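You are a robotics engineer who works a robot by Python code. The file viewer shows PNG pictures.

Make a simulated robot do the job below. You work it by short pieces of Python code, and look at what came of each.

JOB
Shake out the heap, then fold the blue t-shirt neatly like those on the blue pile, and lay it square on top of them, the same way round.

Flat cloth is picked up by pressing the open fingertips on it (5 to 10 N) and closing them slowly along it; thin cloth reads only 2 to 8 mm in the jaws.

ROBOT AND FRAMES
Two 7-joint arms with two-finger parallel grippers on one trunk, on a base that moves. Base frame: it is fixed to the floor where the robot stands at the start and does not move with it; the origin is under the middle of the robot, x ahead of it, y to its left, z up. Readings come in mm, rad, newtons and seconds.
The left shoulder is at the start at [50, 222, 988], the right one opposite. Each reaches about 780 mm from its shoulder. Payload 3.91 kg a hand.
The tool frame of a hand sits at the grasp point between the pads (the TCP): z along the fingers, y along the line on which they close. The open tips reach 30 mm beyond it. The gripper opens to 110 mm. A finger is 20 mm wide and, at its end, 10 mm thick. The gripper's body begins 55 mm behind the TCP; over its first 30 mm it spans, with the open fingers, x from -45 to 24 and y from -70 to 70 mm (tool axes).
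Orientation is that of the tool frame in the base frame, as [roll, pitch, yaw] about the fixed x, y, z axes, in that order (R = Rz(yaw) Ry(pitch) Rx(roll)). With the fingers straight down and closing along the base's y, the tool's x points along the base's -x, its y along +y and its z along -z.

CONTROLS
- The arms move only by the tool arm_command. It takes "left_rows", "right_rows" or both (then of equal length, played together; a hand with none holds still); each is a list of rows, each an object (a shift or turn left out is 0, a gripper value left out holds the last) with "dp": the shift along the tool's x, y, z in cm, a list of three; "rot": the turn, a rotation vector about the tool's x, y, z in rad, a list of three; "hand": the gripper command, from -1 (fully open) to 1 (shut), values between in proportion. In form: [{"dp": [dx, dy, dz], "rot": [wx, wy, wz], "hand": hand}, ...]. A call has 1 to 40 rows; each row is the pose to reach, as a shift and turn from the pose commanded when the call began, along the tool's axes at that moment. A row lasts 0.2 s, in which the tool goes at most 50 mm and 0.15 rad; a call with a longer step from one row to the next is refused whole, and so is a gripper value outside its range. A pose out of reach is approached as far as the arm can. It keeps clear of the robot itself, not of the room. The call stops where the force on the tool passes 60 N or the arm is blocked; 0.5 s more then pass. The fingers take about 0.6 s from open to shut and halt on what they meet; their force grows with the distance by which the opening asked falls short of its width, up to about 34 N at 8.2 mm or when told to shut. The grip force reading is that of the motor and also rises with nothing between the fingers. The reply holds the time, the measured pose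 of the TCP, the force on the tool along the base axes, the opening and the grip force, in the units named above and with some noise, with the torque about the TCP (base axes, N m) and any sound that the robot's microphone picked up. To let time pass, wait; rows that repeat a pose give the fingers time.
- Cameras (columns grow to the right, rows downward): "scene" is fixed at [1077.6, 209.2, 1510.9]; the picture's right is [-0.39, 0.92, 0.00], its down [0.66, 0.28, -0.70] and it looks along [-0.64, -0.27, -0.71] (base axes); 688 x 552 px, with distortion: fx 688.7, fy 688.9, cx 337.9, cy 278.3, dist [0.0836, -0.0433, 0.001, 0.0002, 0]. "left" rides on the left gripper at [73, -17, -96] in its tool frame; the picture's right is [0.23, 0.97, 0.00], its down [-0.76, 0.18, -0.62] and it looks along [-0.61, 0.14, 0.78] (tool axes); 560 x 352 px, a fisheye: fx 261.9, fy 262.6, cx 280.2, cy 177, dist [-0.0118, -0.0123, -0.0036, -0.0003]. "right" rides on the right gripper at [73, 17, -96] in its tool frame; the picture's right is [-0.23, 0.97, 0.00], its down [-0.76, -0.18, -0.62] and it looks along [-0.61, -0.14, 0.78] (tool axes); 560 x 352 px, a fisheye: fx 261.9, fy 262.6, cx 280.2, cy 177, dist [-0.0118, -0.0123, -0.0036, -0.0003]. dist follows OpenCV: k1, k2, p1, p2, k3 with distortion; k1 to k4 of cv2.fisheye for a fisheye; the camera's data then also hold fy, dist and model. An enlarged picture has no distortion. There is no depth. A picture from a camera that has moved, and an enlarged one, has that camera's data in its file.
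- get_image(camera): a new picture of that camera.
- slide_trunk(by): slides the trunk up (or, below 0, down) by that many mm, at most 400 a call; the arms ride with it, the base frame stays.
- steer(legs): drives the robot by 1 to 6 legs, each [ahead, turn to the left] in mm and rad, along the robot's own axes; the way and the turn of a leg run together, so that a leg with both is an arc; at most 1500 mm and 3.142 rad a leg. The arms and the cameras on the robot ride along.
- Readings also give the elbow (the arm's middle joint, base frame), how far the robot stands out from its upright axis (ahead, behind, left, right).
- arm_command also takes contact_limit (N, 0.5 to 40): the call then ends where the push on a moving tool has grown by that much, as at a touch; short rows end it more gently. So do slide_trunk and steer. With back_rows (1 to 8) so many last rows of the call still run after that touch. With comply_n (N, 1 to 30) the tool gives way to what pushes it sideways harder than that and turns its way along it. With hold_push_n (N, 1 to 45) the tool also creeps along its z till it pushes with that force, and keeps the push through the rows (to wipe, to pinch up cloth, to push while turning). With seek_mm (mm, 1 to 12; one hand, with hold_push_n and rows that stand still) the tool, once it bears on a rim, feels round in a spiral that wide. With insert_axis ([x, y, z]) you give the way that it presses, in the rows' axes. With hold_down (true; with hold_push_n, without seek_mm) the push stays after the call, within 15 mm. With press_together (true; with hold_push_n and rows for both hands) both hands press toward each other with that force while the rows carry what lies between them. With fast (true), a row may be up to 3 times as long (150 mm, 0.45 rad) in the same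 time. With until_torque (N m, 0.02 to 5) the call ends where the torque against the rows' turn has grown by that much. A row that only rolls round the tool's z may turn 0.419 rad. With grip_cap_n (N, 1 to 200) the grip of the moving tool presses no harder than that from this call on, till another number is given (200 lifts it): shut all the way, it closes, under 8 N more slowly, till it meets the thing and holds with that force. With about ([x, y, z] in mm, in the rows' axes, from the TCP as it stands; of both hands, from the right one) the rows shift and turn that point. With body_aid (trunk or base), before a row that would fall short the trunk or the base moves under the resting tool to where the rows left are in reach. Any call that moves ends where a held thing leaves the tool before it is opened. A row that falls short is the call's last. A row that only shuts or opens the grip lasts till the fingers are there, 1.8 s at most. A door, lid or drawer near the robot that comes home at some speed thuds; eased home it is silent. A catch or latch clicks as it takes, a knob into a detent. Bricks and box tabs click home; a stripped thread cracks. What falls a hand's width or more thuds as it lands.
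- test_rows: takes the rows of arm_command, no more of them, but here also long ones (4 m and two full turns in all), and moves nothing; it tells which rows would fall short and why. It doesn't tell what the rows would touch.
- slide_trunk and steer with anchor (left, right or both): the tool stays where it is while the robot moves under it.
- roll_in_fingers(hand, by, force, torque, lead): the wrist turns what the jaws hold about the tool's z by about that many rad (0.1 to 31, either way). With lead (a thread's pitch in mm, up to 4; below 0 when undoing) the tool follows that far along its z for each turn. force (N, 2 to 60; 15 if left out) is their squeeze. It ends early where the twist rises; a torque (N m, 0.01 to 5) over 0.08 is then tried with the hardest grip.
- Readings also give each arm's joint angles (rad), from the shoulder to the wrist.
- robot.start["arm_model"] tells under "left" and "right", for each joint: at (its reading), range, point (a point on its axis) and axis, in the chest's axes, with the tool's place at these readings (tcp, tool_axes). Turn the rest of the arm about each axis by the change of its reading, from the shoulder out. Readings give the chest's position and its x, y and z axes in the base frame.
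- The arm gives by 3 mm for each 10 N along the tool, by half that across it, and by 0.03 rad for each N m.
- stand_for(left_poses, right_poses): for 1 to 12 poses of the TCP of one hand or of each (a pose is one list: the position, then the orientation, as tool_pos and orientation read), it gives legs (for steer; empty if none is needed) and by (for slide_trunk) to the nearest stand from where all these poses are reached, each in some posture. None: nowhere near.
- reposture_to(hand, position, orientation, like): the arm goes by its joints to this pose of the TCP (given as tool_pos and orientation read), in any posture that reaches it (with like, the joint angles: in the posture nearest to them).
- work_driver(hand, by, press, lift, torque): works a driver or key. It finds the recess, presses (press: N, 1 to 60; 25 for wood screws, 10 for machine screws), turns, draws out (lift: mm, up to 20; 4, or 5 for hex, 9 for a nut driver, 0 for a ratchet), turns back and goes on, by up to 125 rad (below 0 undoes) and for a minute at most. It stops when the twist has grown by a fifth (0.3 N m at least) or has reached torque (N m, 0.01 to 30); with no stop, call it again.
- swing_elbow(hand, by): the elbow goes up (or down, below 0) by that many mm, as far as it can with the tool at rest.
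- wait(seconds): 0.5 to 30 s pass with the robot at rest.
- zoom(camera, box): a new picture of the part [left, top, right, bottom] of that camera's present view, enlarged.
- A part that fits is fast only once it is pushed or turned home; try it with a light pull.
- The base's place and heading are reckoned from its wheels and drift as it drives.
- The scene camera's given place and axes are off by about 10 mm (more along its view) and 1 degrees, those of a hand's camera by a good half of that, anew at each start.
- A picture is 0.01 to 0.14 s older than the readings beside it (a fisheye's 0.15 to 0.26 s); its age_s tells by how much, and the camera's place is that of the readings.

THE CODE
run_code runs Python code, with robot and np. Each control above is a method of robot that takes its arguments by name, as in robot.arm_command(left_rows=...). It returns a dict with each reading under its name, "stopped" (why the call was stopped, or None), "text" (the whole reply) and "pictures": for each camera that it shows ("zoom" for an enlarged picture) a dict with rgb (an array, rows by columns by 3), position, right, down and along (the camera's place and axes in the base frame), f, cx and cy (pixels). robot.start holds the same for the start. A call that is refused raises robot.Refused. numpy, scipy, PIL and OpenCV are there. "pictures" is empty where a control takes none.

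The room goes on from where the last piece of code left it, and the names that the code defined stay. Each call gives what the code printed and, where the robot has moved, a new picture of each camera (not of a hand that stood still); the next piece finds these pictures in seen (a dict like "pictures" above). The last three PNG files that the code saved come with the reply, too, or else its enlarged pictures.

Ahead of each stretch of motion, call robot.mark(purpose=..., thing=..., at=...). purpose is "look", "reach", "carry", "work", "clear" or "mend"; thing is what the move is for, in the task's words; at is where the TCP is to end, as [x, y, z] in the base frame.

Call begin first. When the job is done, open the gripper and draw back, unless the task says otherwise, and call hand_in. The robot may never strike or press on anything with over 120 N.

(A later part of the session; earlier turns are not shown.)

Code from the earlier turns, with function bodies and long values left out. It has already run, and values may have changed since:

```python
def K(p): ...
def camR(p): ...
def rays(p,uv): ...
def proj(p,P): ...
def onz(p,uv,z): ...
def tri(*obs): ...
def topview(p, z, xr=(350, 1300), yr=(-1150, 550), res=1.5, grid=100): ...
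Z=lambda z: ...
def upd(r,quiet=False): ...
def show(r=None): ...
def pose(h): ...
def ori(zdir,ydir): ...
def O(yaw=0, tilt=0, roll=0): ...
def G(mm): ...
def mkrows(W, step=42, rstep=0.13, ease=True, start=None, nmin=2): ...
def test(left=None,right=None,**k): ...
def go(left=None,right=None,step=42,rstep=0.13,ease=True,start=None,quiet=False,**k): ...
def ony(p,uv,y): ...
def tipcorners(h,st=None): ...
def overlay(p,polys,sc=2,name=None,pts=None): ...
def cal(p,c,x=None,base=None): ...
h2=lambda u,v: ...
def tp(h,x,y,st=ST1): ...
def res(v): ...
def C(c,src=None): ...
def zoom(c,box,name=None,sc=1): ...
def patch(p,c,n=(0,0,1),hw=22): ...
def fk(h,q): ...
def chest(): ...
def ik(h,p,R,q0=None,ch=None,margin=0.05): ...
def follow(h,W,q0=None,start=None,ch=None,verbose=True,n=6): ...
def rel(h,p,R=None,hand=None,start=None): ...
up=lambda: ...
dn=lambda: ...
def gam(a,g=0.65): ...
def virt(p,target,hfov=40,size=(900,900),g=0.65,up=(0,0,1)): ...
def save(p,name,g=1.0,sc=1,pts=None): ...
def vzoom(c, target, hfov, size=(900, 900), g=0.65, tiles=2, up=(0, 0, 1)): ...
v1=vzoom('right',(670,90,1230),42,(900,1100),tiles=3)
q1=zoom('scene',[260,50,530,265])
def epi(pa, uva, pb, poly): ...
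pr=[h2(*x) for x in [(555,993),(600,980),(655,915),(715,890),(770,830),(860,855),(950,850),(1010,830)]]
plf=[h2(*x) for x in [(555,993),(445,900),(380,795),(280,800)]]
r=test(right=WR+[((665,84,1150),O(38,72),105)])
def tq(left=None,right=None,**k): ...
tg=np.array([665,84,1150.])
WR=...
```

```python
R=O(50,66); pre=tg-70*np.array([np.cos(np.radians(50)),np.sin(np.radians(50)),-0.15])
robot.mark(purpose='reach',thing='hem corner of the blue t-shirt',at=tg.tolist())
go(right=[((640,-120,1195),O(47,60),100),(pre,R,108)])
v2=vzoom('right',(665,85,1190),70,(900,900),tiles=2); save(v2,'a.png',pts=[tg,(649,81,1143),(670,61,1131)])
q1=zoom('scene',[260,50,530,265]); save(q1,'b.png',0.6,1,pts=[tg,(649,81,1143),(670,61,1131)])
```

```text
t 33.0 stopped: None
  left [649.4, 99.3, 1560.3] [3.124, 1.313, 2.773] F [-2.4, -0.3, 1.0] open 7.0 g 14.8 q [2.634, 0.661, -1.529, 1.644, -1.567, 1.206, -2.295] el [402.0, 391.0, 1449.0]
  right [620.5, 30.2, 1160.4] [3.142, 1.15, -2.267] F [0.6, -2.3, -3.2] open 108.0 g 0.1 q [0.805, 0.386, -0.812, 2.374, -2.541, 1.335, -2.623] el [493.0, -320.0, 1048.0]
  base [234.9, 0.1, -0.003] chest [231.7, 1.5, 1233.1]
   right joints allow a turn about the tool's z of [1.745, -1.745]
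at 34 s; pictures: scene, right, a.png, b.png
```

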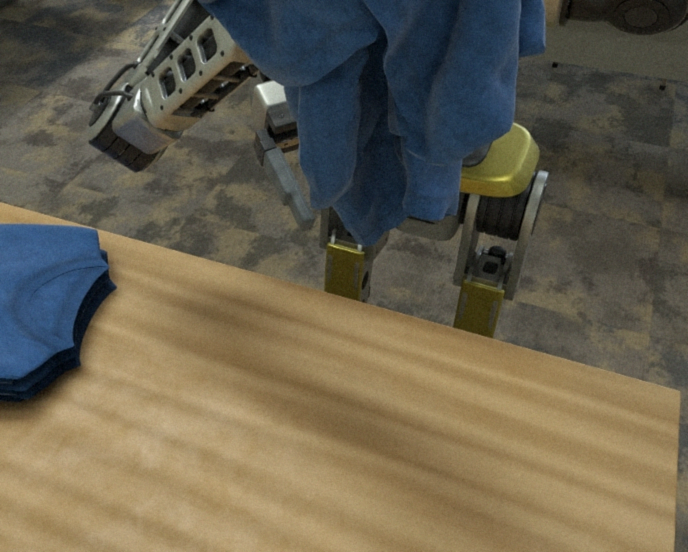

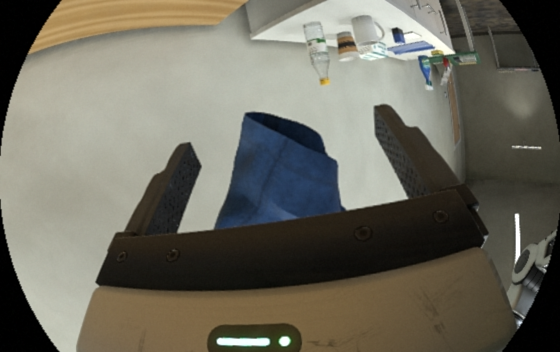

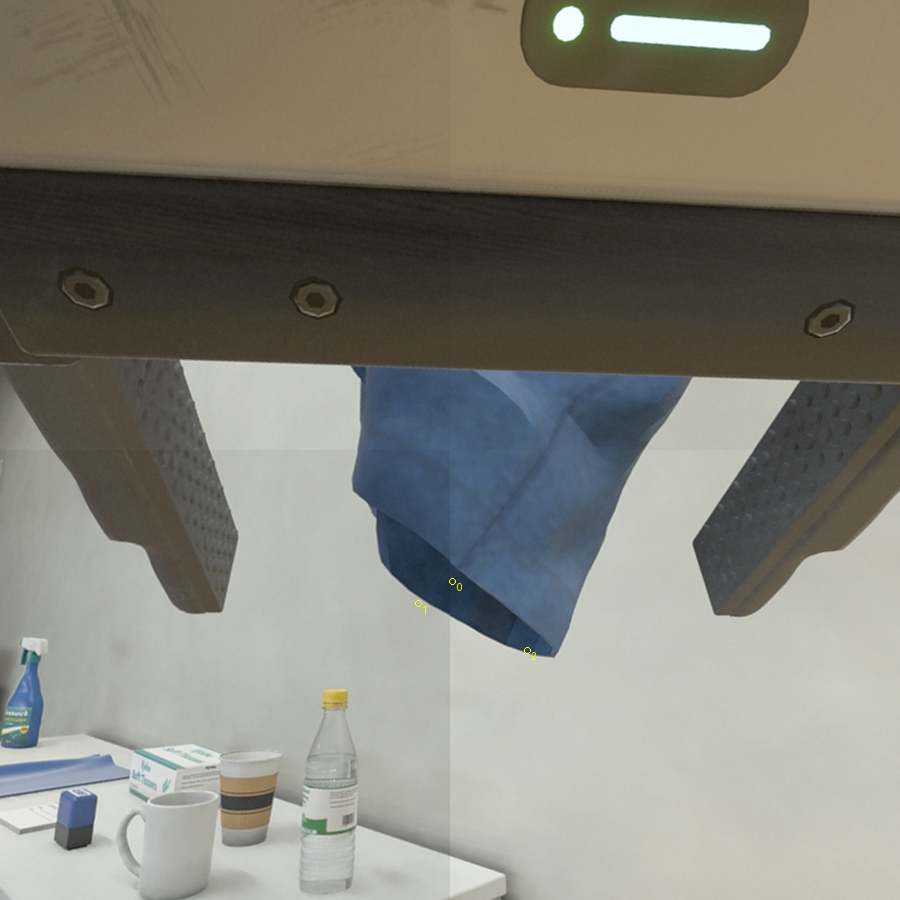

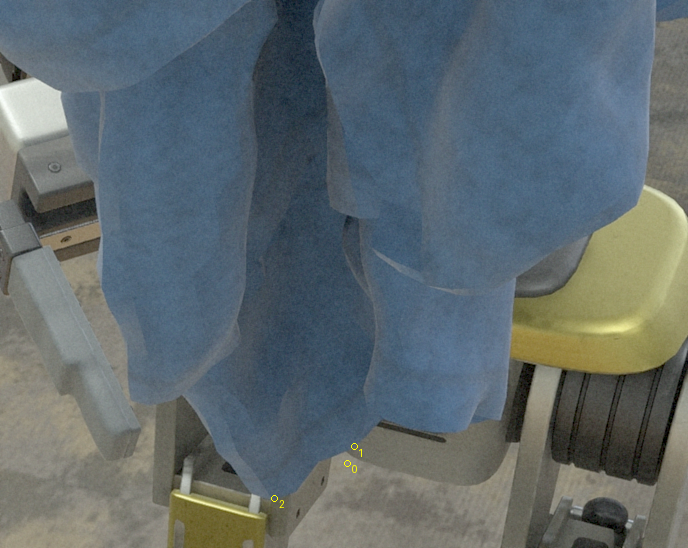

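```python
print(tri((v1,(410,790)),(v2,(462,565))),tri((v1,(490,833)),(v2,(555,656))),tri((q1,(265,500)),(v2,(555,656))))
tg=np.array([661,78,1158.])
rows=mkrows({'right':[(tg,O(50,66),108)]},step=30)['right_rows']
rows+=[dict(rows[-1],hand=G(50)),dict(rows[-1],hand=1)]
r=upd(robot.arm_command(right_rows=rows))
```

```text
(array([ 638.5,   54.3, 1150.8]), [0.8, 0.8]) (array([ 668.7,   52.1, 1131.1]), [1.8, 1.8]) (array([ 672.9,   56.6, 1130. ]), [2.2, 2.2])
t 45.0 stopped: None
  left [649.3, 99.2, 1560.3] [3.122, 1.311, 2.773] F [-2.8, -0.5, 1.1] open 7.0 g 15.1 q [2.632, 0.661, -1.529, 1.644, -1.567, 1.206, -2.295] el [402.0, 391.0, 1449.0]
  right [661.1, 77.7, 1157.9] [-3.131, 1.155, -2.257] F [0.9, -1.8, -2.7] open 4.1 g 9.9 q [0.92, 0.283, -0.927, 2.147, -2.588, 1.227, -2.609] el [519.0, -288.0, 1067.0]
  base [234.9, 0.1, -0.003] chest [231.6, 1.6, 1233.2]
   left_mean force [-2.82, -0.52, 1.15]
   right_mean force [0.75, -2.1, -2.6]
   right joints allow a turn about the tool's z of [1.92, -1.745]
at 45 s; pictures: scene, right
```

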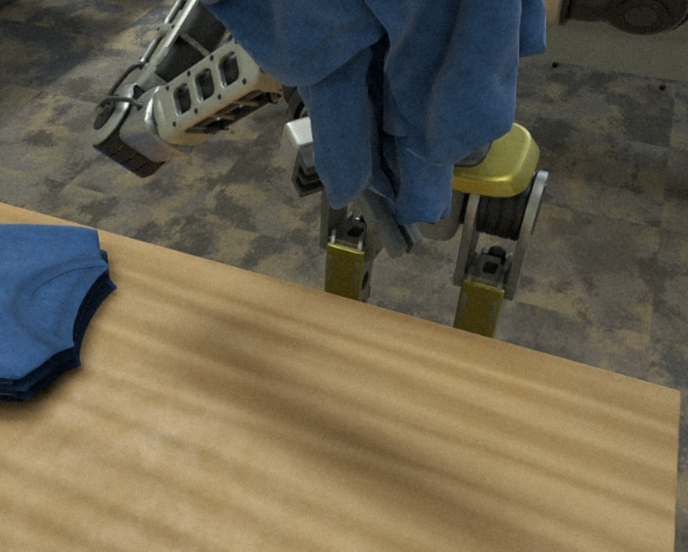

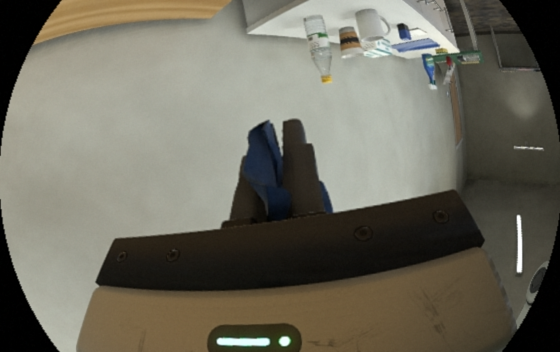

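```python
WL1=[((670,170,1530),O(-20,72)),((670,270,1440),O(-20,66))]
WR1=[((680,-20,1270),O(40,62)),((700,-40,1500),O(28,72))]
WL2=[((630,310,1380),O(-30,66,-20),100),((600,330,1290),O(-55,80,-70),100)]
WR2=[((700,-25,1610),O(25,80)),((700,-10,1710),O(25,88))]
print(tq(left=WL1+WL2,right=WR1+WR2)); follow('left',WL1+WL2); follow('right',WR1+WR2)
print(tq(left=WL1+[WL2[0],((590,320,1280),O(-42,65,0),100)],right=WR1+WR2))
```

```text
20 OK
    [ 2.57  0.85 -1.54  1.7  -1.52  1.2  -2.46] 0.0 el [ 396.  434. 1411.] wr [ 500.  232. 1589.]
    [ 2.48  1.2  -1.58  1.88 -1.45  1.2  -2.67] 0.0 el [ 359.  494. 1332.] wr [ 507.  329. 1517.]
    [ 2.44  1.51 -1.59  2.02 -1.24  1.14 -2.65] 0.0 el [ 307.  520. 1261.] wr [ 480.  397. 1457.]
    [ 2.33  1.85 -1.85  2.02 -0.61  0.99 -2.73] 0.0 el [ 241.  515. 1186.] wr [ 493.  483. 1323.]
    [ 1.2   0.39 -0.65  2.16 -2.25  1.57 -2.55] 0.0 el [ 548. -323. 1146.] wr [ 551. -128. 1359.]
    [ 1.79  0.22 -0.57  1.65 -2.25  1.71 -2.56] 0.0 el [ 563. -276. 1314.] wr [ 540. -125. 1559.]
    [ 2.06  0.1  -0.58  1.28 -2.33  1.59 -2.64] 0.0 el [ 535. -241. 1389.] wr [ 530. -104. 1643.]
    [ 2.34 -0.04 -0.56  0.77 -2.36  1.35 -2.81] 0.0 el [ 482. -198. 1453.] wr [ 528.  -90. 1717.]
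17 left hand would fall short: row 16, 17 (row 16: joint 7 at its end (1 is at the shoulder); short by 13.0 mm and 0.052 rad; another posture of the arm reaches the last pos
at 45 s; pictures: scene
```

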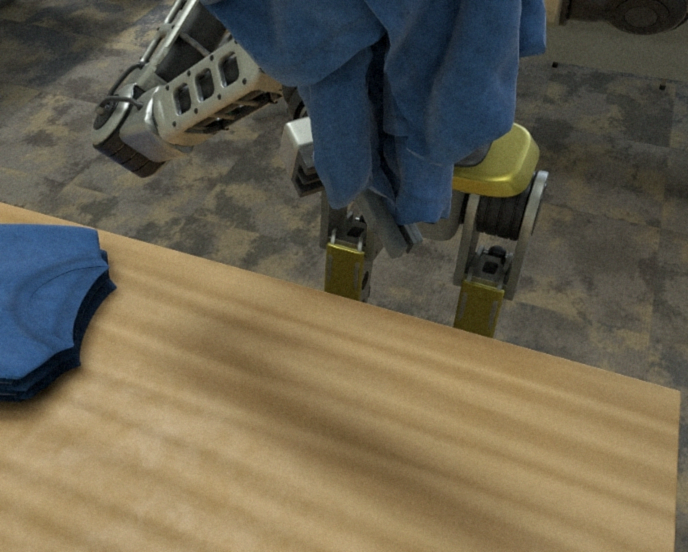

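```python
WL2=[((650,310,1400),O(-35,70,-25),105),((640,340,1290),O(-78,90,-90),105)]
print(tq(left=WL1+WL2,right=WR1+WR2)); follow('left',WL1+WL2)
robot.mark(purpose='work',thing='blue t-shirt: hang it by its corner',at=[700,-10,1710])
r=go(left=WL1,right=WR1)
```

```text
24 OK
    [ 2.57  0.85 -1.54  1.7  -1.52  1.2  -2.46] 0.0 el [ 396.  434. 1411.] wr [ 500.  232. 1589.]
    [ 2.48  1.2  -1.58  1.88 -1.45  1.2  -2.67] 0.0 el [ 359.  494. 1332.] wr [ 507.  329. 1517.]
    [ 2.39  1.46 -1.58  1.9  -1.14  1.06 -2.72] 0.0 el [ 318.  517. 1271.] wr [ 504.  412. 1465.]
    [ 1.62  1.52 -1.44  1.57 -0.05  1.32 -2.95] 0.1 el [ 317.  520. 1238.] wr [ 601.  526. 1290.]
t 47.7 stopped: None
  left [670.2, 269.3, 1439.4] [-3.138, 1.155, 2.794] F [0.3, -1.2, 3.9] open 7.0 g 15.5 q [2.492, 1.206, -1.597, 1.885, -1.449, 1.187, -2.669] el [358.1, 495.0, 1332.0]
  right [700.4, -40.0, 1500.5] [3.142, 1.255, -2.653] F [0.0, -0.9, -4.3] open 4.1 g 9.9 q [1.827, 0.267, -0.627, 1.644, -2.196, 1.663, -2.529] el [558.0, -288.0, 1322.0]
  base [234.9, 0.1, -0.003] chest [231.7, 1.6, 1233.1]
   left joints allow a turn about the tool's z of [0.349, -5.585]
   right joints allow a turn about the tool's z of [5.934, -0.524]
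at 48 s; pictures: scene, right, left
```

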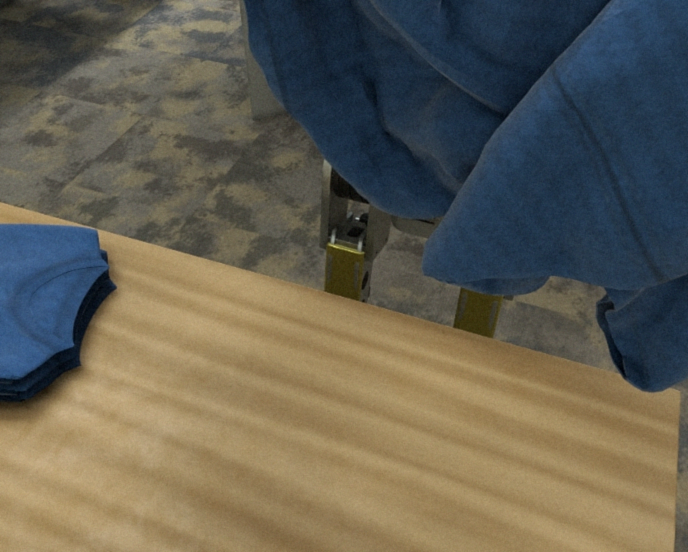

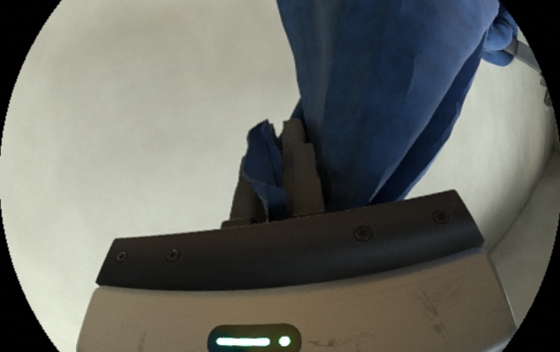

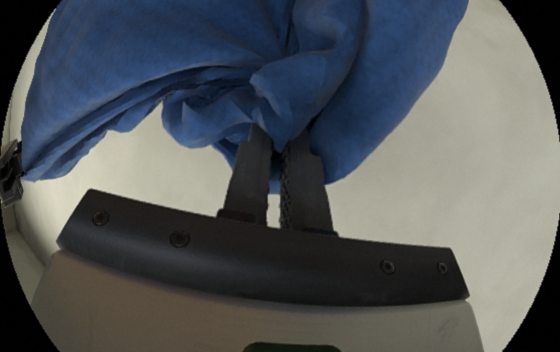

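```python
WL2=[((655,280,1450),O(-22,60,0),90),((620,330,1410),O(-40,68,-35),105),((630,340,1290),O(-76,90,-95),105)]
WR2=[((700,-40,1520),O(28,72)),((700,-25,1620),O(25,78)),((700,-10,1705),O(25,85))]
print(tq(left=WL2,right=WR2))
robot.mark(purpose='work',thing='blue t-shirt: hang it by its corner',at=[700,-10,1705])
rows=mkrows({'left':WL2,'right':WR2})
rows['left_rows']=[{'hand':G(90)}]+[dict(x,hand=min(x['hand'],G(90))) for x in rows['left_rows']]
rows['right_rows']=[{'dp':[0,0,0]}]+rows['right_rows']
r=upd(robot.arm_command(**rows))
upd(robot.wait(seconds=1.5),True)
v1=vzoom('left',(720,0,1270),60,(700,1200),tiles=3); save(v1,'a.png')
```

```text
16 OK
t 54.1 stopped: None
  left [628.6, 340.6, 1290.5] [-1.569, -0.093, -2.894] F [0.2, -1.2, 2.9] open 105.5 g 0.1 q [2.007, 1.583, -1.817, 1.639, -0.051, 1.271, -2.85] el [299.0, 522.0, 1236.0]
  right [700.1, -10.4, 1704.7] [3.117, 1.485, -2.733] F [0.7, -2.0, -5.9] open 4.1 g 10.2 q [2.381, -0.03, -0.635, 0.723, -2.271, 1.361, -2.803] el [474.0, -201.0, 1460.0]
  base [234.9, 0.1, -0.003] chest [231.5, 1.6, 1233.4]
   left joints allow a turn about the tool's z of [0.175, -5.76]
   right joints allow a turn about the tool's z of [5.934, -0.175]
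at 56 s; pictures: scene, right, left, a.png
```

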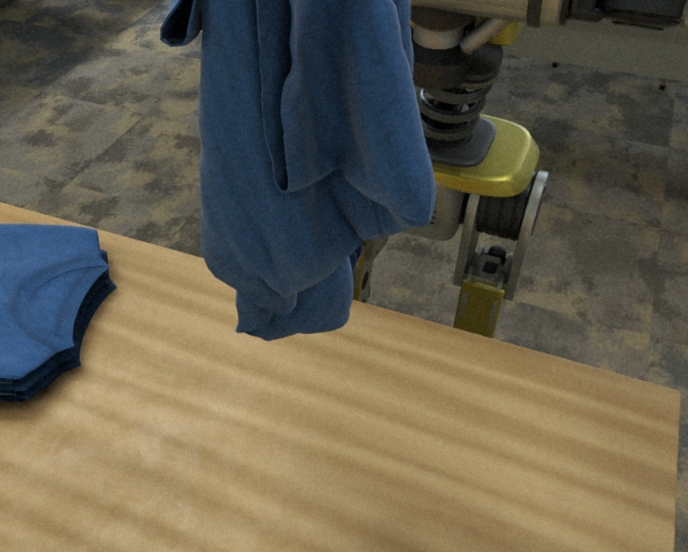

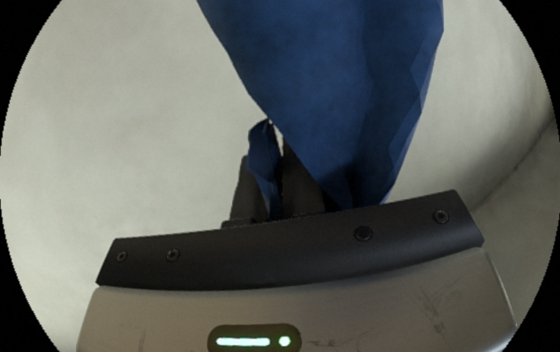

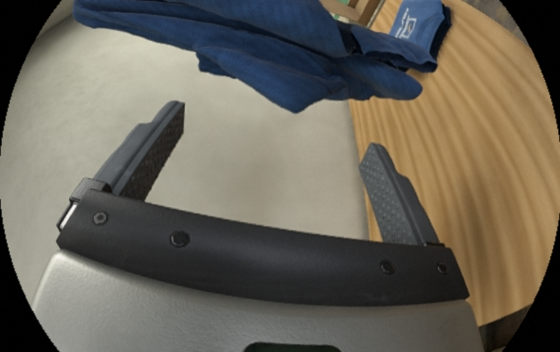

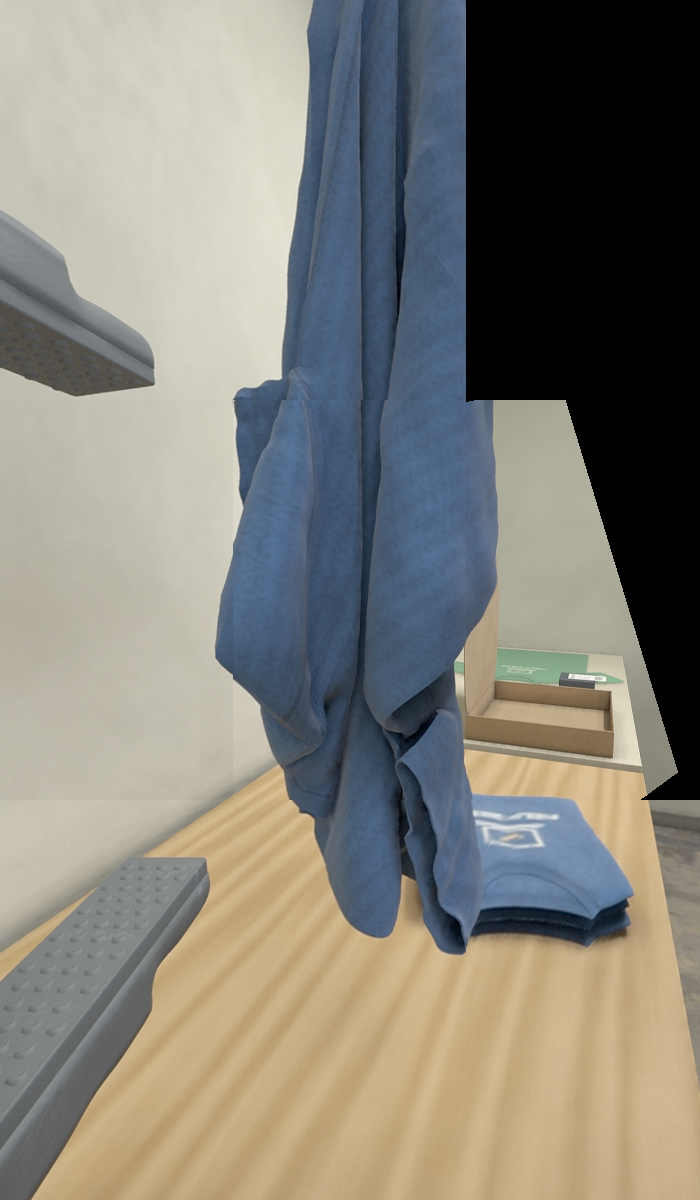

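```python
upd(robot.wait(seconds=3),True)
v1=vzoom('left',(715,10,1130),36,(800,1200),tiles=3,g=0.7); save(v1,'a.png')
v2=vzoom('left',(715,10,1480),45,(800,1100),tiles=3,g=0.7); save(v2,'b.png')
q1=zoom('scene',[130,0,480,350]); save(q1,'c.png',0.6,2)
```

```text
at 63 s; pictures: scene, a.png, b.png, c.png
```

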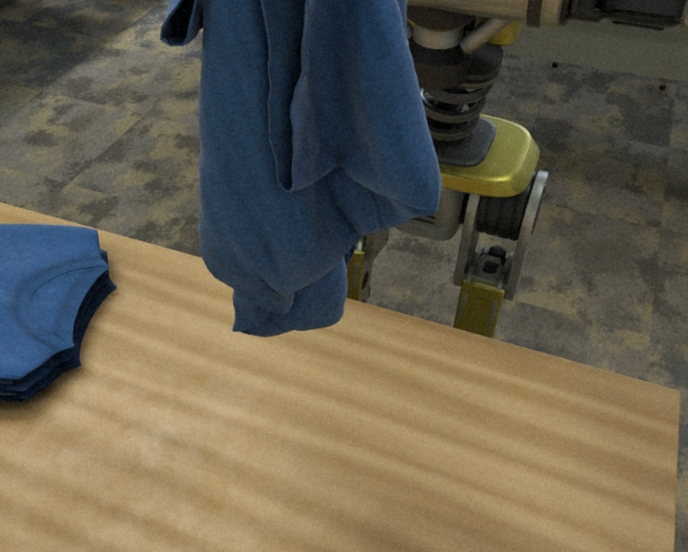

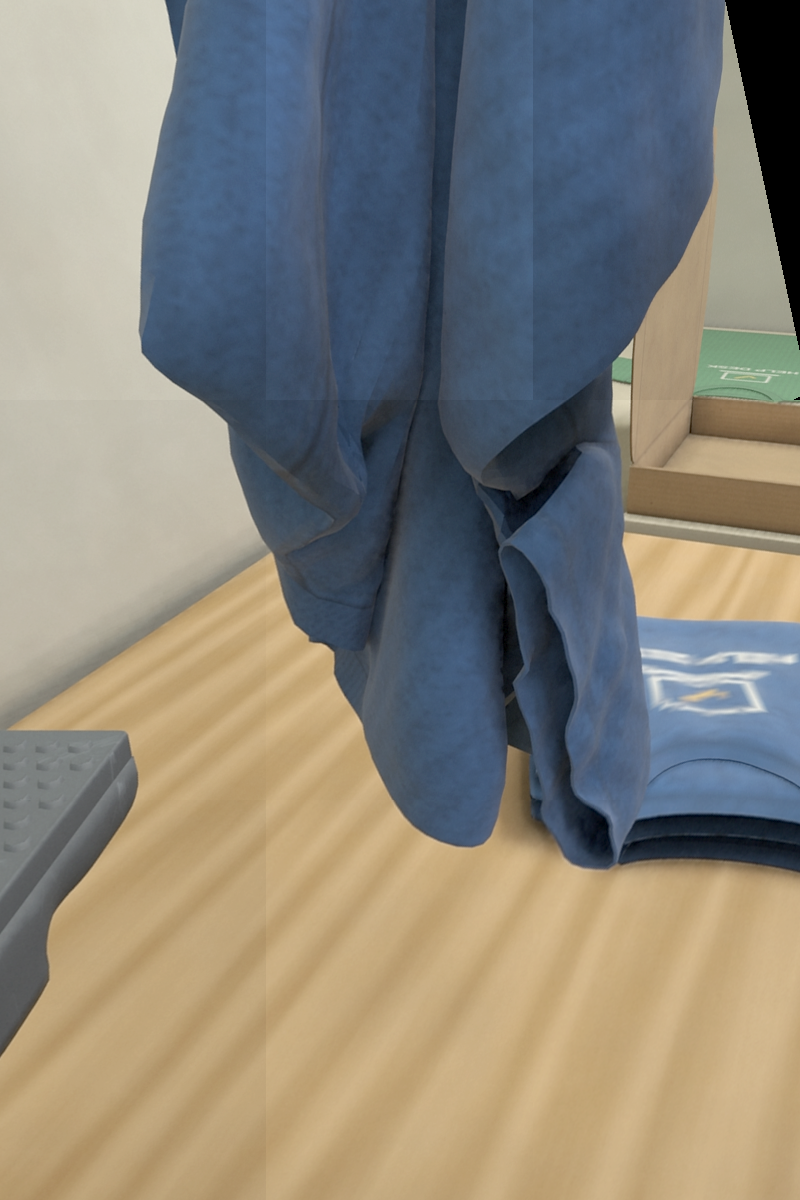

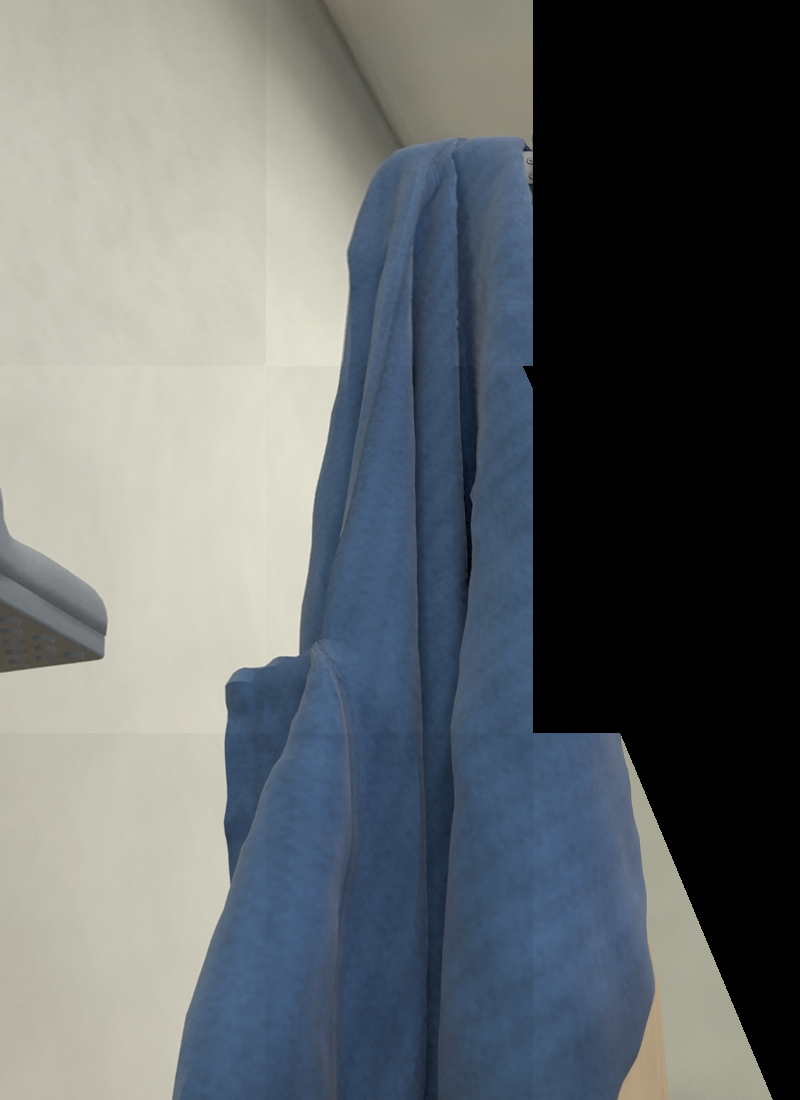

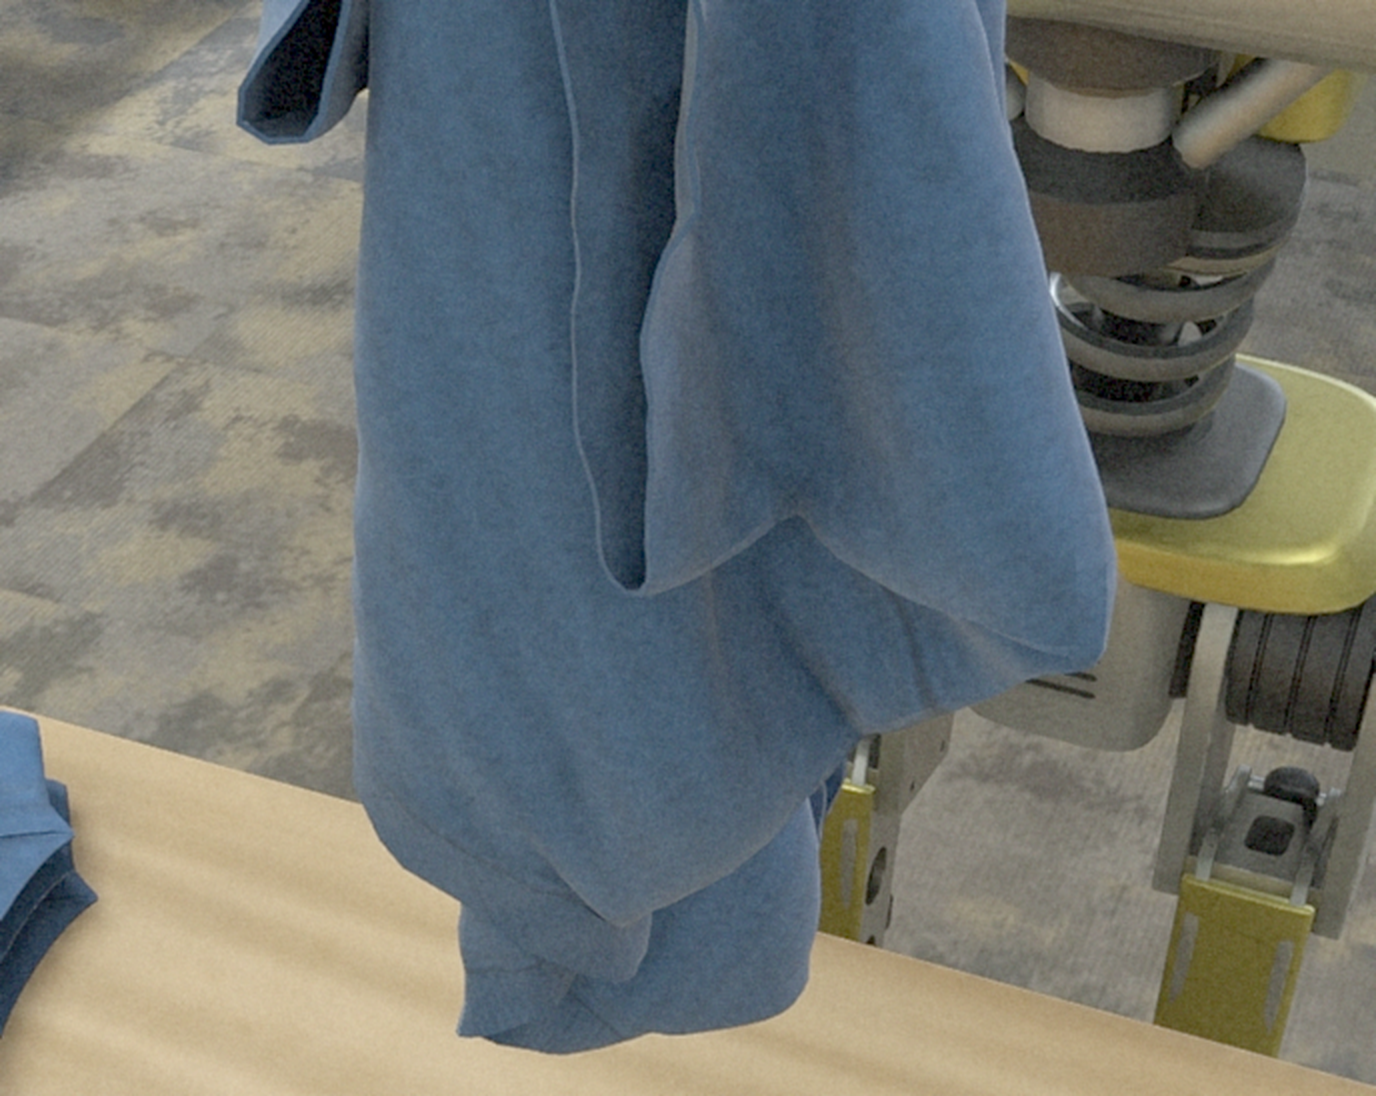

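```python
print('sh',tri((v1,(345,520)),(q1,h2(930,705))),'bump',tri((v1,(141,350)),(q1,h2(1100,660))),tri((v1,(355,505)),(q1,h2(1100,660))),'cuff',tri((v1,(141,350)),(q1,h2(630,592))),'neck',tri((v1,(275,555)),(q1,h2(620,920))),'low',tri((v1,(480,845)),(q1,h2(780,1015))))
q2=zoom('scene',[320,150,460,262]); save(q2,'a.png',0.6,2)
v3=vzoom('left',(745,90,1130),26,(1000,1100),tiles=2,g=0.7); save(v3,'b.png')
```

```text
sh (array([ 702.2,   83.8, 1187.3]), [0.1, 0.1]) bump (array([ 741.1,  131.9, 1246.7]), [0.2, 0.2]) (array([ 684.6,  118.3, 1202.1]), [3.4, 3.4]) cuff (array([ 781.4,   52.9, 1246.3]), [19.9, 19.9]) neck (array([ 760.6,   26.7, 1147.6]), [0.1, 0.1]) low (array([ 677.4,   29.4, 1033. ]), [7.0, 7.0])
at 63 s; pictures: a.png, b.png
```

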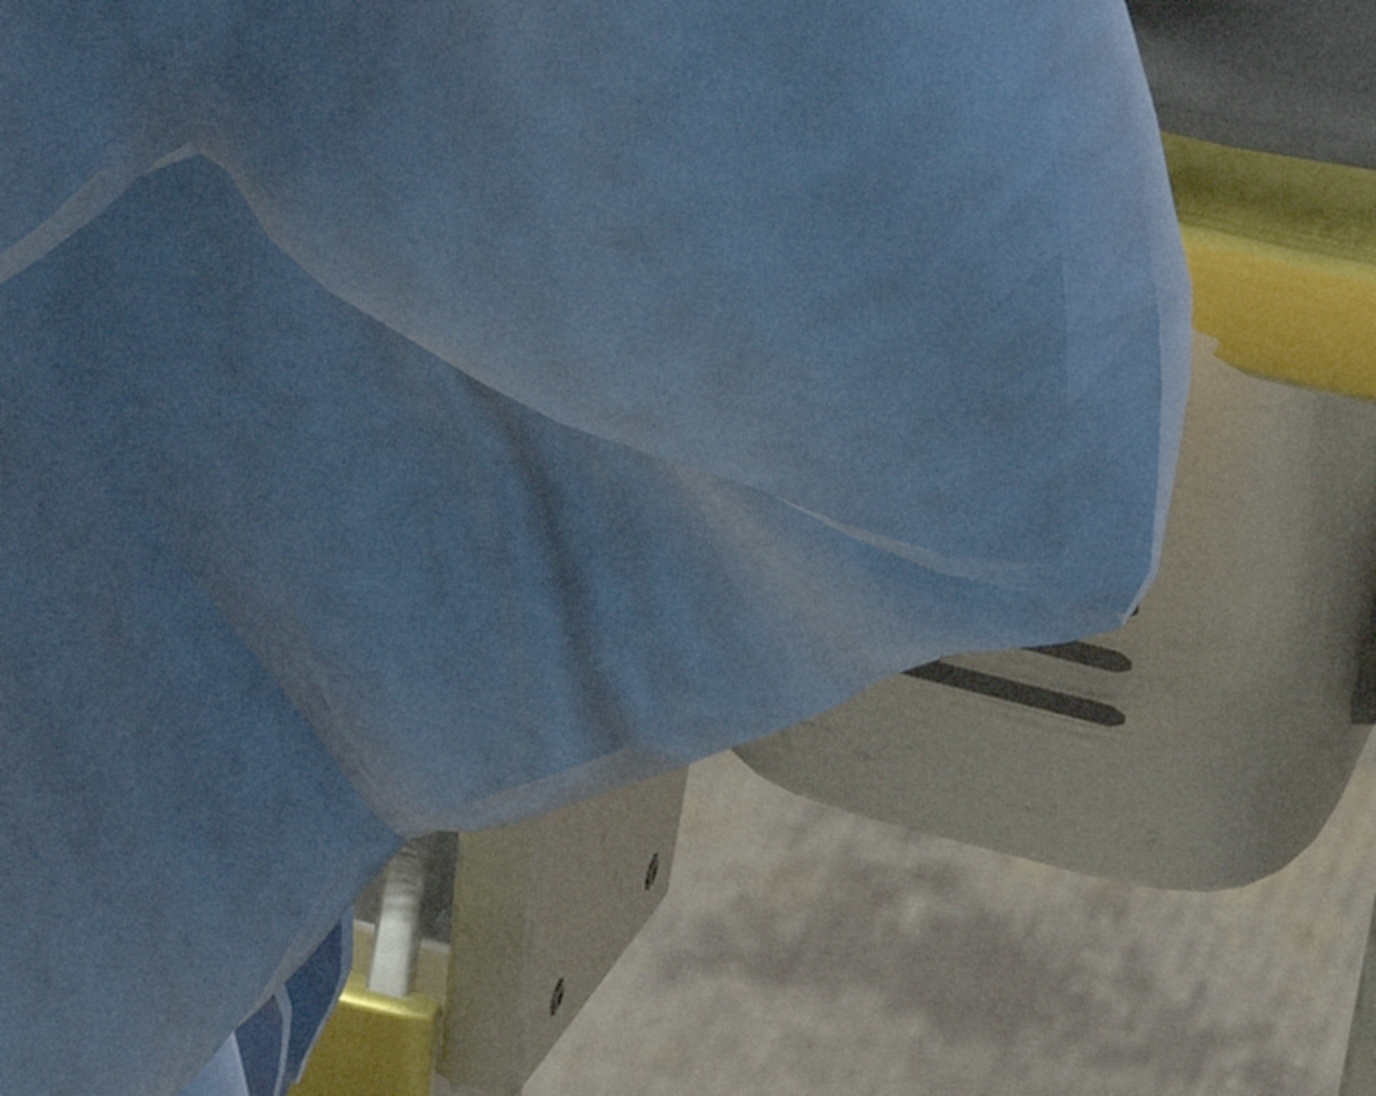

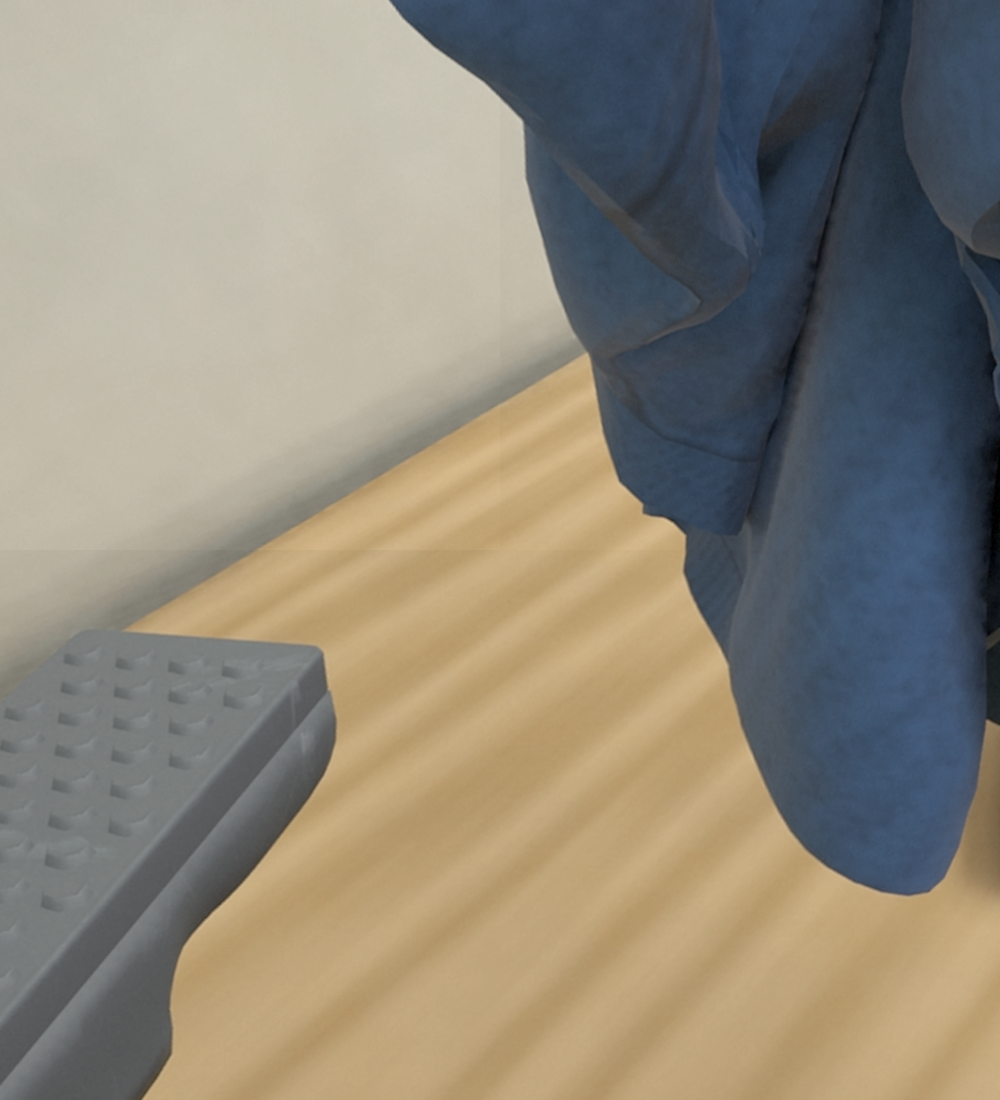

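```python
def hd(yaw,tilt): return O(yaw,tilt).apply([0,0,1])
tg=np.array([713,104,1208.]); RL=O(-100,95,-180); pre=tg-85*hd(-100,95)
WL=[((700,280,1235),O(-90,92,-140),80),(pre,RL,75)]
t=tq(left=WL+[(tg,RL,75)]); print(t); follow('left',WL+[(tg,RL)])
if 'OK' in t:
    robot.mark(purpose='reach',thing='shoulder of the blue t-shirt',at=tg.tolist())
    go(left=WL)
    v4=vzoom('left',(705,85,1200),60,(900,900),tiles=2,g=0.7); save(v4,'a.png',pts=[tg,tg+30*hd(-100,95),(702,84,1187),(741,132,1247)])
    q2=zoom('scene',[300,100,540,292]); save(q2,'b.png',0.6,1,pts=[tg,tg+30*hd(-100,95),(702,84,1187),(741,132,1247)])
```

```text
15 OK
    [ 1.83  1.17 -1.95  1.33  0.18  1.44 -2.39] 0.0 el [ 414.  490. 1260.] wr [ 700.  470. 1228.]
    [ 1.74  0.86 -2.05  1.21  0.35  1.48 -1.86] 0.0 el [ 489.  437. 1260.] wr [ 761.  374. 1184.]
    [ 1.77  0.79 -2.02  1.42  0.39  1.22 -1.9 ] 0.0 el [ 501.  423. 1268.] wr [ 746.  290. 1191.]
t 65.8 stopped: None
  left [727.7, 186.4, 1200.5] [0.023, -1.485, 1.372] F [0.7, -1.2, 2.3] open 74.4 g 0.1 q [1.789, 0.836, -2.14, 1.213, 0.408, 1.491, -1.899] el [491.1, 433.0, 1269.0]
  right [700.4, -11.3, 1704.6] [3.115, 1.485, -2.733] F [1.1, -2.4, -5.7] open 4.1 g 10.2 q [2.377, -0.024, -0.635, 0.731, -2.271, 1.363, -2.801] el [475.0, -202.0, 1460.0]
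  base [234.9, 0.1, -0.003] chest [231.6, 1.6, 1234.1]
   left joints allow a turn about the tool's z of [1.222, -5.061]
at 66 s; pictures: scene, left, a.png, b.png
```

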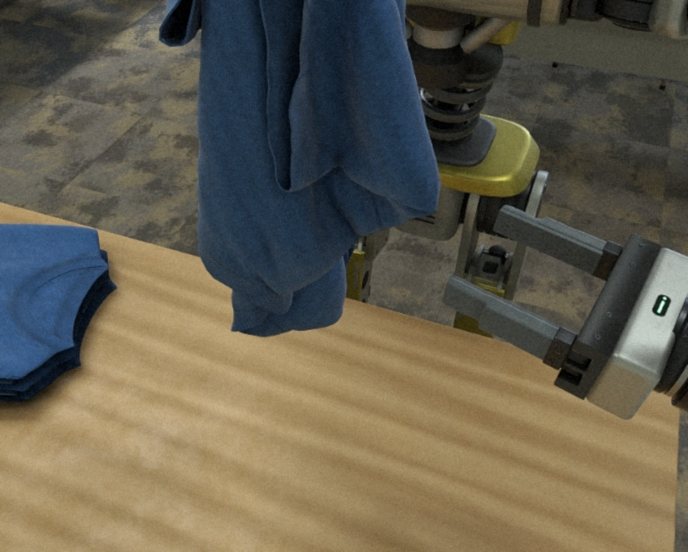

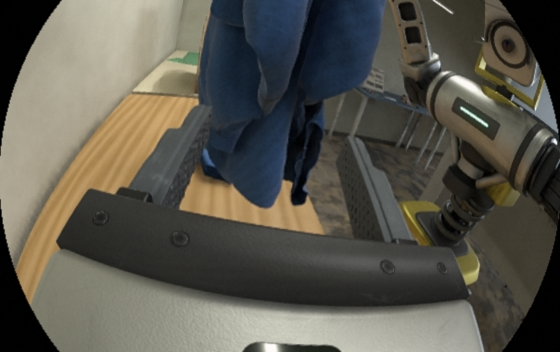

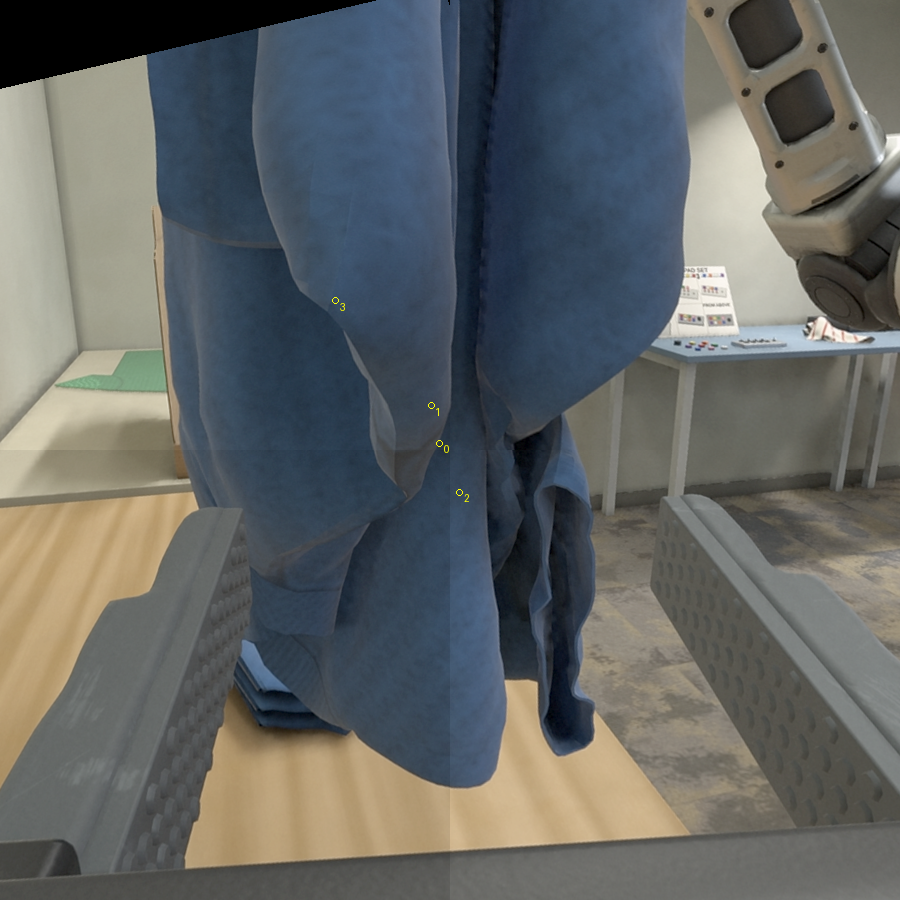

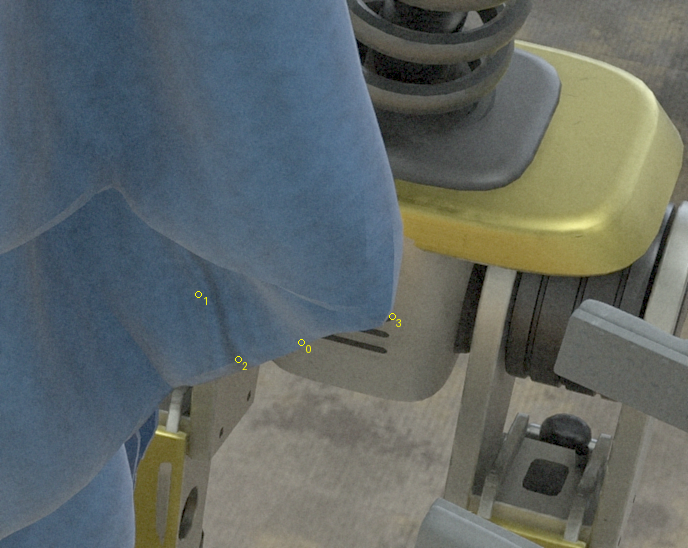

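```python
print('kink',tri((v4,(405,500)),(q2,(172,386)),(v3,(700,310))))
edge=[(405,500),(398,450),(365,375),(335,310),(300,290)]
for uv in[(228,365),(300,340),(385,322)]: print(uv,epi(q2,uv,v4,edge))
print('neck',tri((v4,(262,580)),(v3,(605,362))))
print('front fold',tri((v4,(480,785)),(v3,(910,893))),'other',tri((v4,(520,437)),(v1,(520,497))))
```

```text
kink (array([ 713.5,   69.5, 1180.6]), [1.3, 1.3, 0.8])
(228, 365) (array([ 720.1,   87.3, 1200.9]), 0.1, array([398., 453.]))
(300, 340) (array([ 730.6,  108.5, 1224.1]), 0.1, array([371., 388.]))
(385, 322) (array([ 740.7,  130.5, 1244.5]), 0.1, array([336., 312.]))
neck (array([ 757.7,   28.5, 1144.2]), [3.7, 3.7])
front fold (array([ 676.5,   28.2, 1036.8]), [1.2, 1.2]) other (array([ 662.3,   26.8, 1184.1]), [0.5, 0.5])
at 66 s; pictures: none, as the robot has not moved
```

```python
tg=np.array([718,99,1217.])
rows=mkrows({'left':[(tg,RL,62)]},step=35)['left_rows']
rows+=[dict(rows[-1],hand=1)]
r=upd(robot.arm_command(left_rows=rows))
```

```text
t 67.7 stopped: None
  left [718.1, 99.2, 1217.6] [-0.026, -1.478, 1.421] F [1.0, -1.0, 1.2] open 2.6 g 34.2 q [1.833, 0.752, -2.103, 1.395, 0.469, 1.243, -1.93] el [506.0, 414.0, 1282.0]
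  right [700.2, -11.2, 1704.7] [3.119, 1.485, -2.731] F [0.6, -1.8, -5.9] open 4.1 g 9.8 q [2.384, -0.03, -0.635, 0.714, -2.271, 1.36, -2.806] el [474.0, -200.0, 1460.0]
  base [234.9, 0.1, -0.003] chest [231.6, 1.6, 1232.5]
   left joints allow a turn about the tool's z of [1.92, -5.061]
at 68 s; pictures: scene, left
```

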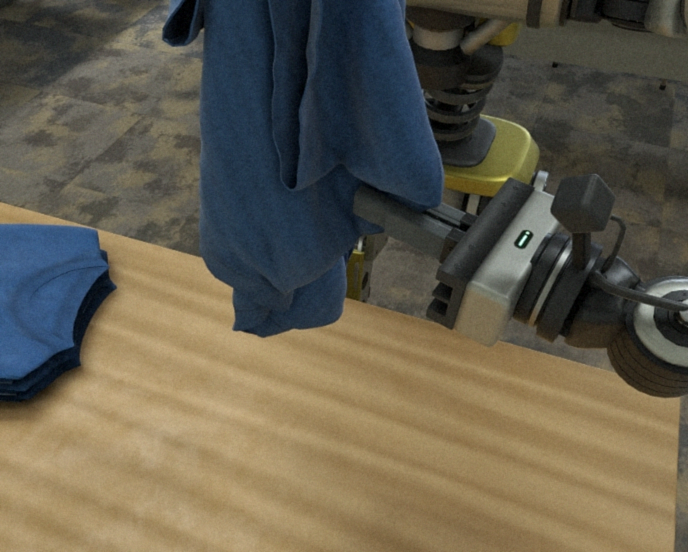

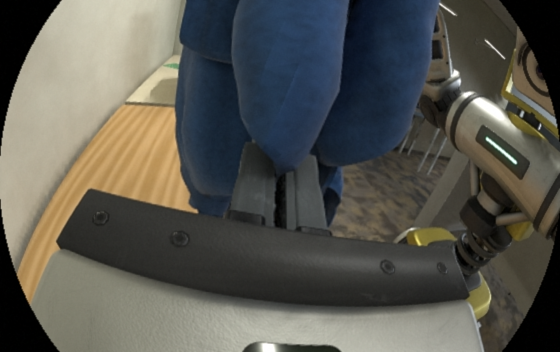

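```python
WL=[((715,200,1300),O(-70,65,-160)),((700,270,1440),O(0,45,-90))]
WR=[((700,-110,1640),O(28,78)),((700,-235,1440),O(35,60))]
t=tq(left=WL,right=WR); print(t); follow('left',WL); follow('right',WR)
if 'OK' in t:
    robot.mark(purpose='work',thing='blue t-shirt: spread it between the hands',at=[700,270,1440])
    go(left=WL,right=WR,step=36,rstep=0.11)
    upd(robot.wait(seconds=1.5),True)
    save(zoom('left',[0,0,560,352]),'a.png',0.7,1); save(zoom('right',[0,0,560,352]),'b.png',0.7,1)
```

```text
16 OK
    [ 2.59  0.99 -2.46  1.66 -0.09  0.88 -1.53] 0.0 el [ 387.  466. 1371.] wr [ 656.  362. 1380.]
    [ 2.92  0.74 -2.28  1.55 -1.14  1.3  -0.97] 0.0 el [ 346.  413. 1454.] wr [ 566.  270. 1574.]
    [ 2.15  0.26 -0.55  1.14 -2.12  1.59 -2.84] 0.0 el [ 514. -288. 1406.] wr [ 536. -197. 1680.]
    [ 1.62  0.71 -0.37  1.64 -1.76  1.79 -2.95] 0.0 el [ 511. -409. 1263.] wr [ 565. -329. 1535.]
t 72.9 stopped: None
  left [699.3, 269.7, 1440.0] [-2.354, 0.003, -1.564] F [-0.8, -0.2, 2.2] open 2.6 g 33.7 q [2.676, 0.84, -1.897, 1.557, -1.365, 1.492, -0.894] el [384.0, 433.0, 1420.0]
  right [699.8, -234.5, 1439.9] [3.14, 1.044, -2.534] F [1.9, -2.5, -1.7] open 4.1 g 9.7 q [1.655, 0.764, -0.456, 1.642, -1.698, 1.726, -2.937] el [500.0, -421.0, 1270.0]
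  base [234.9, 0.1, -0.003] chest [231.8, 1.8, 1233.2]
   left joints allow a turn about the tool's z of [2.094, -3.84]
   right joints allow a turn about the tool's z of [5.934, 0.0]
at 75 s; pictures: scene, right, left, a.png, b.png
```

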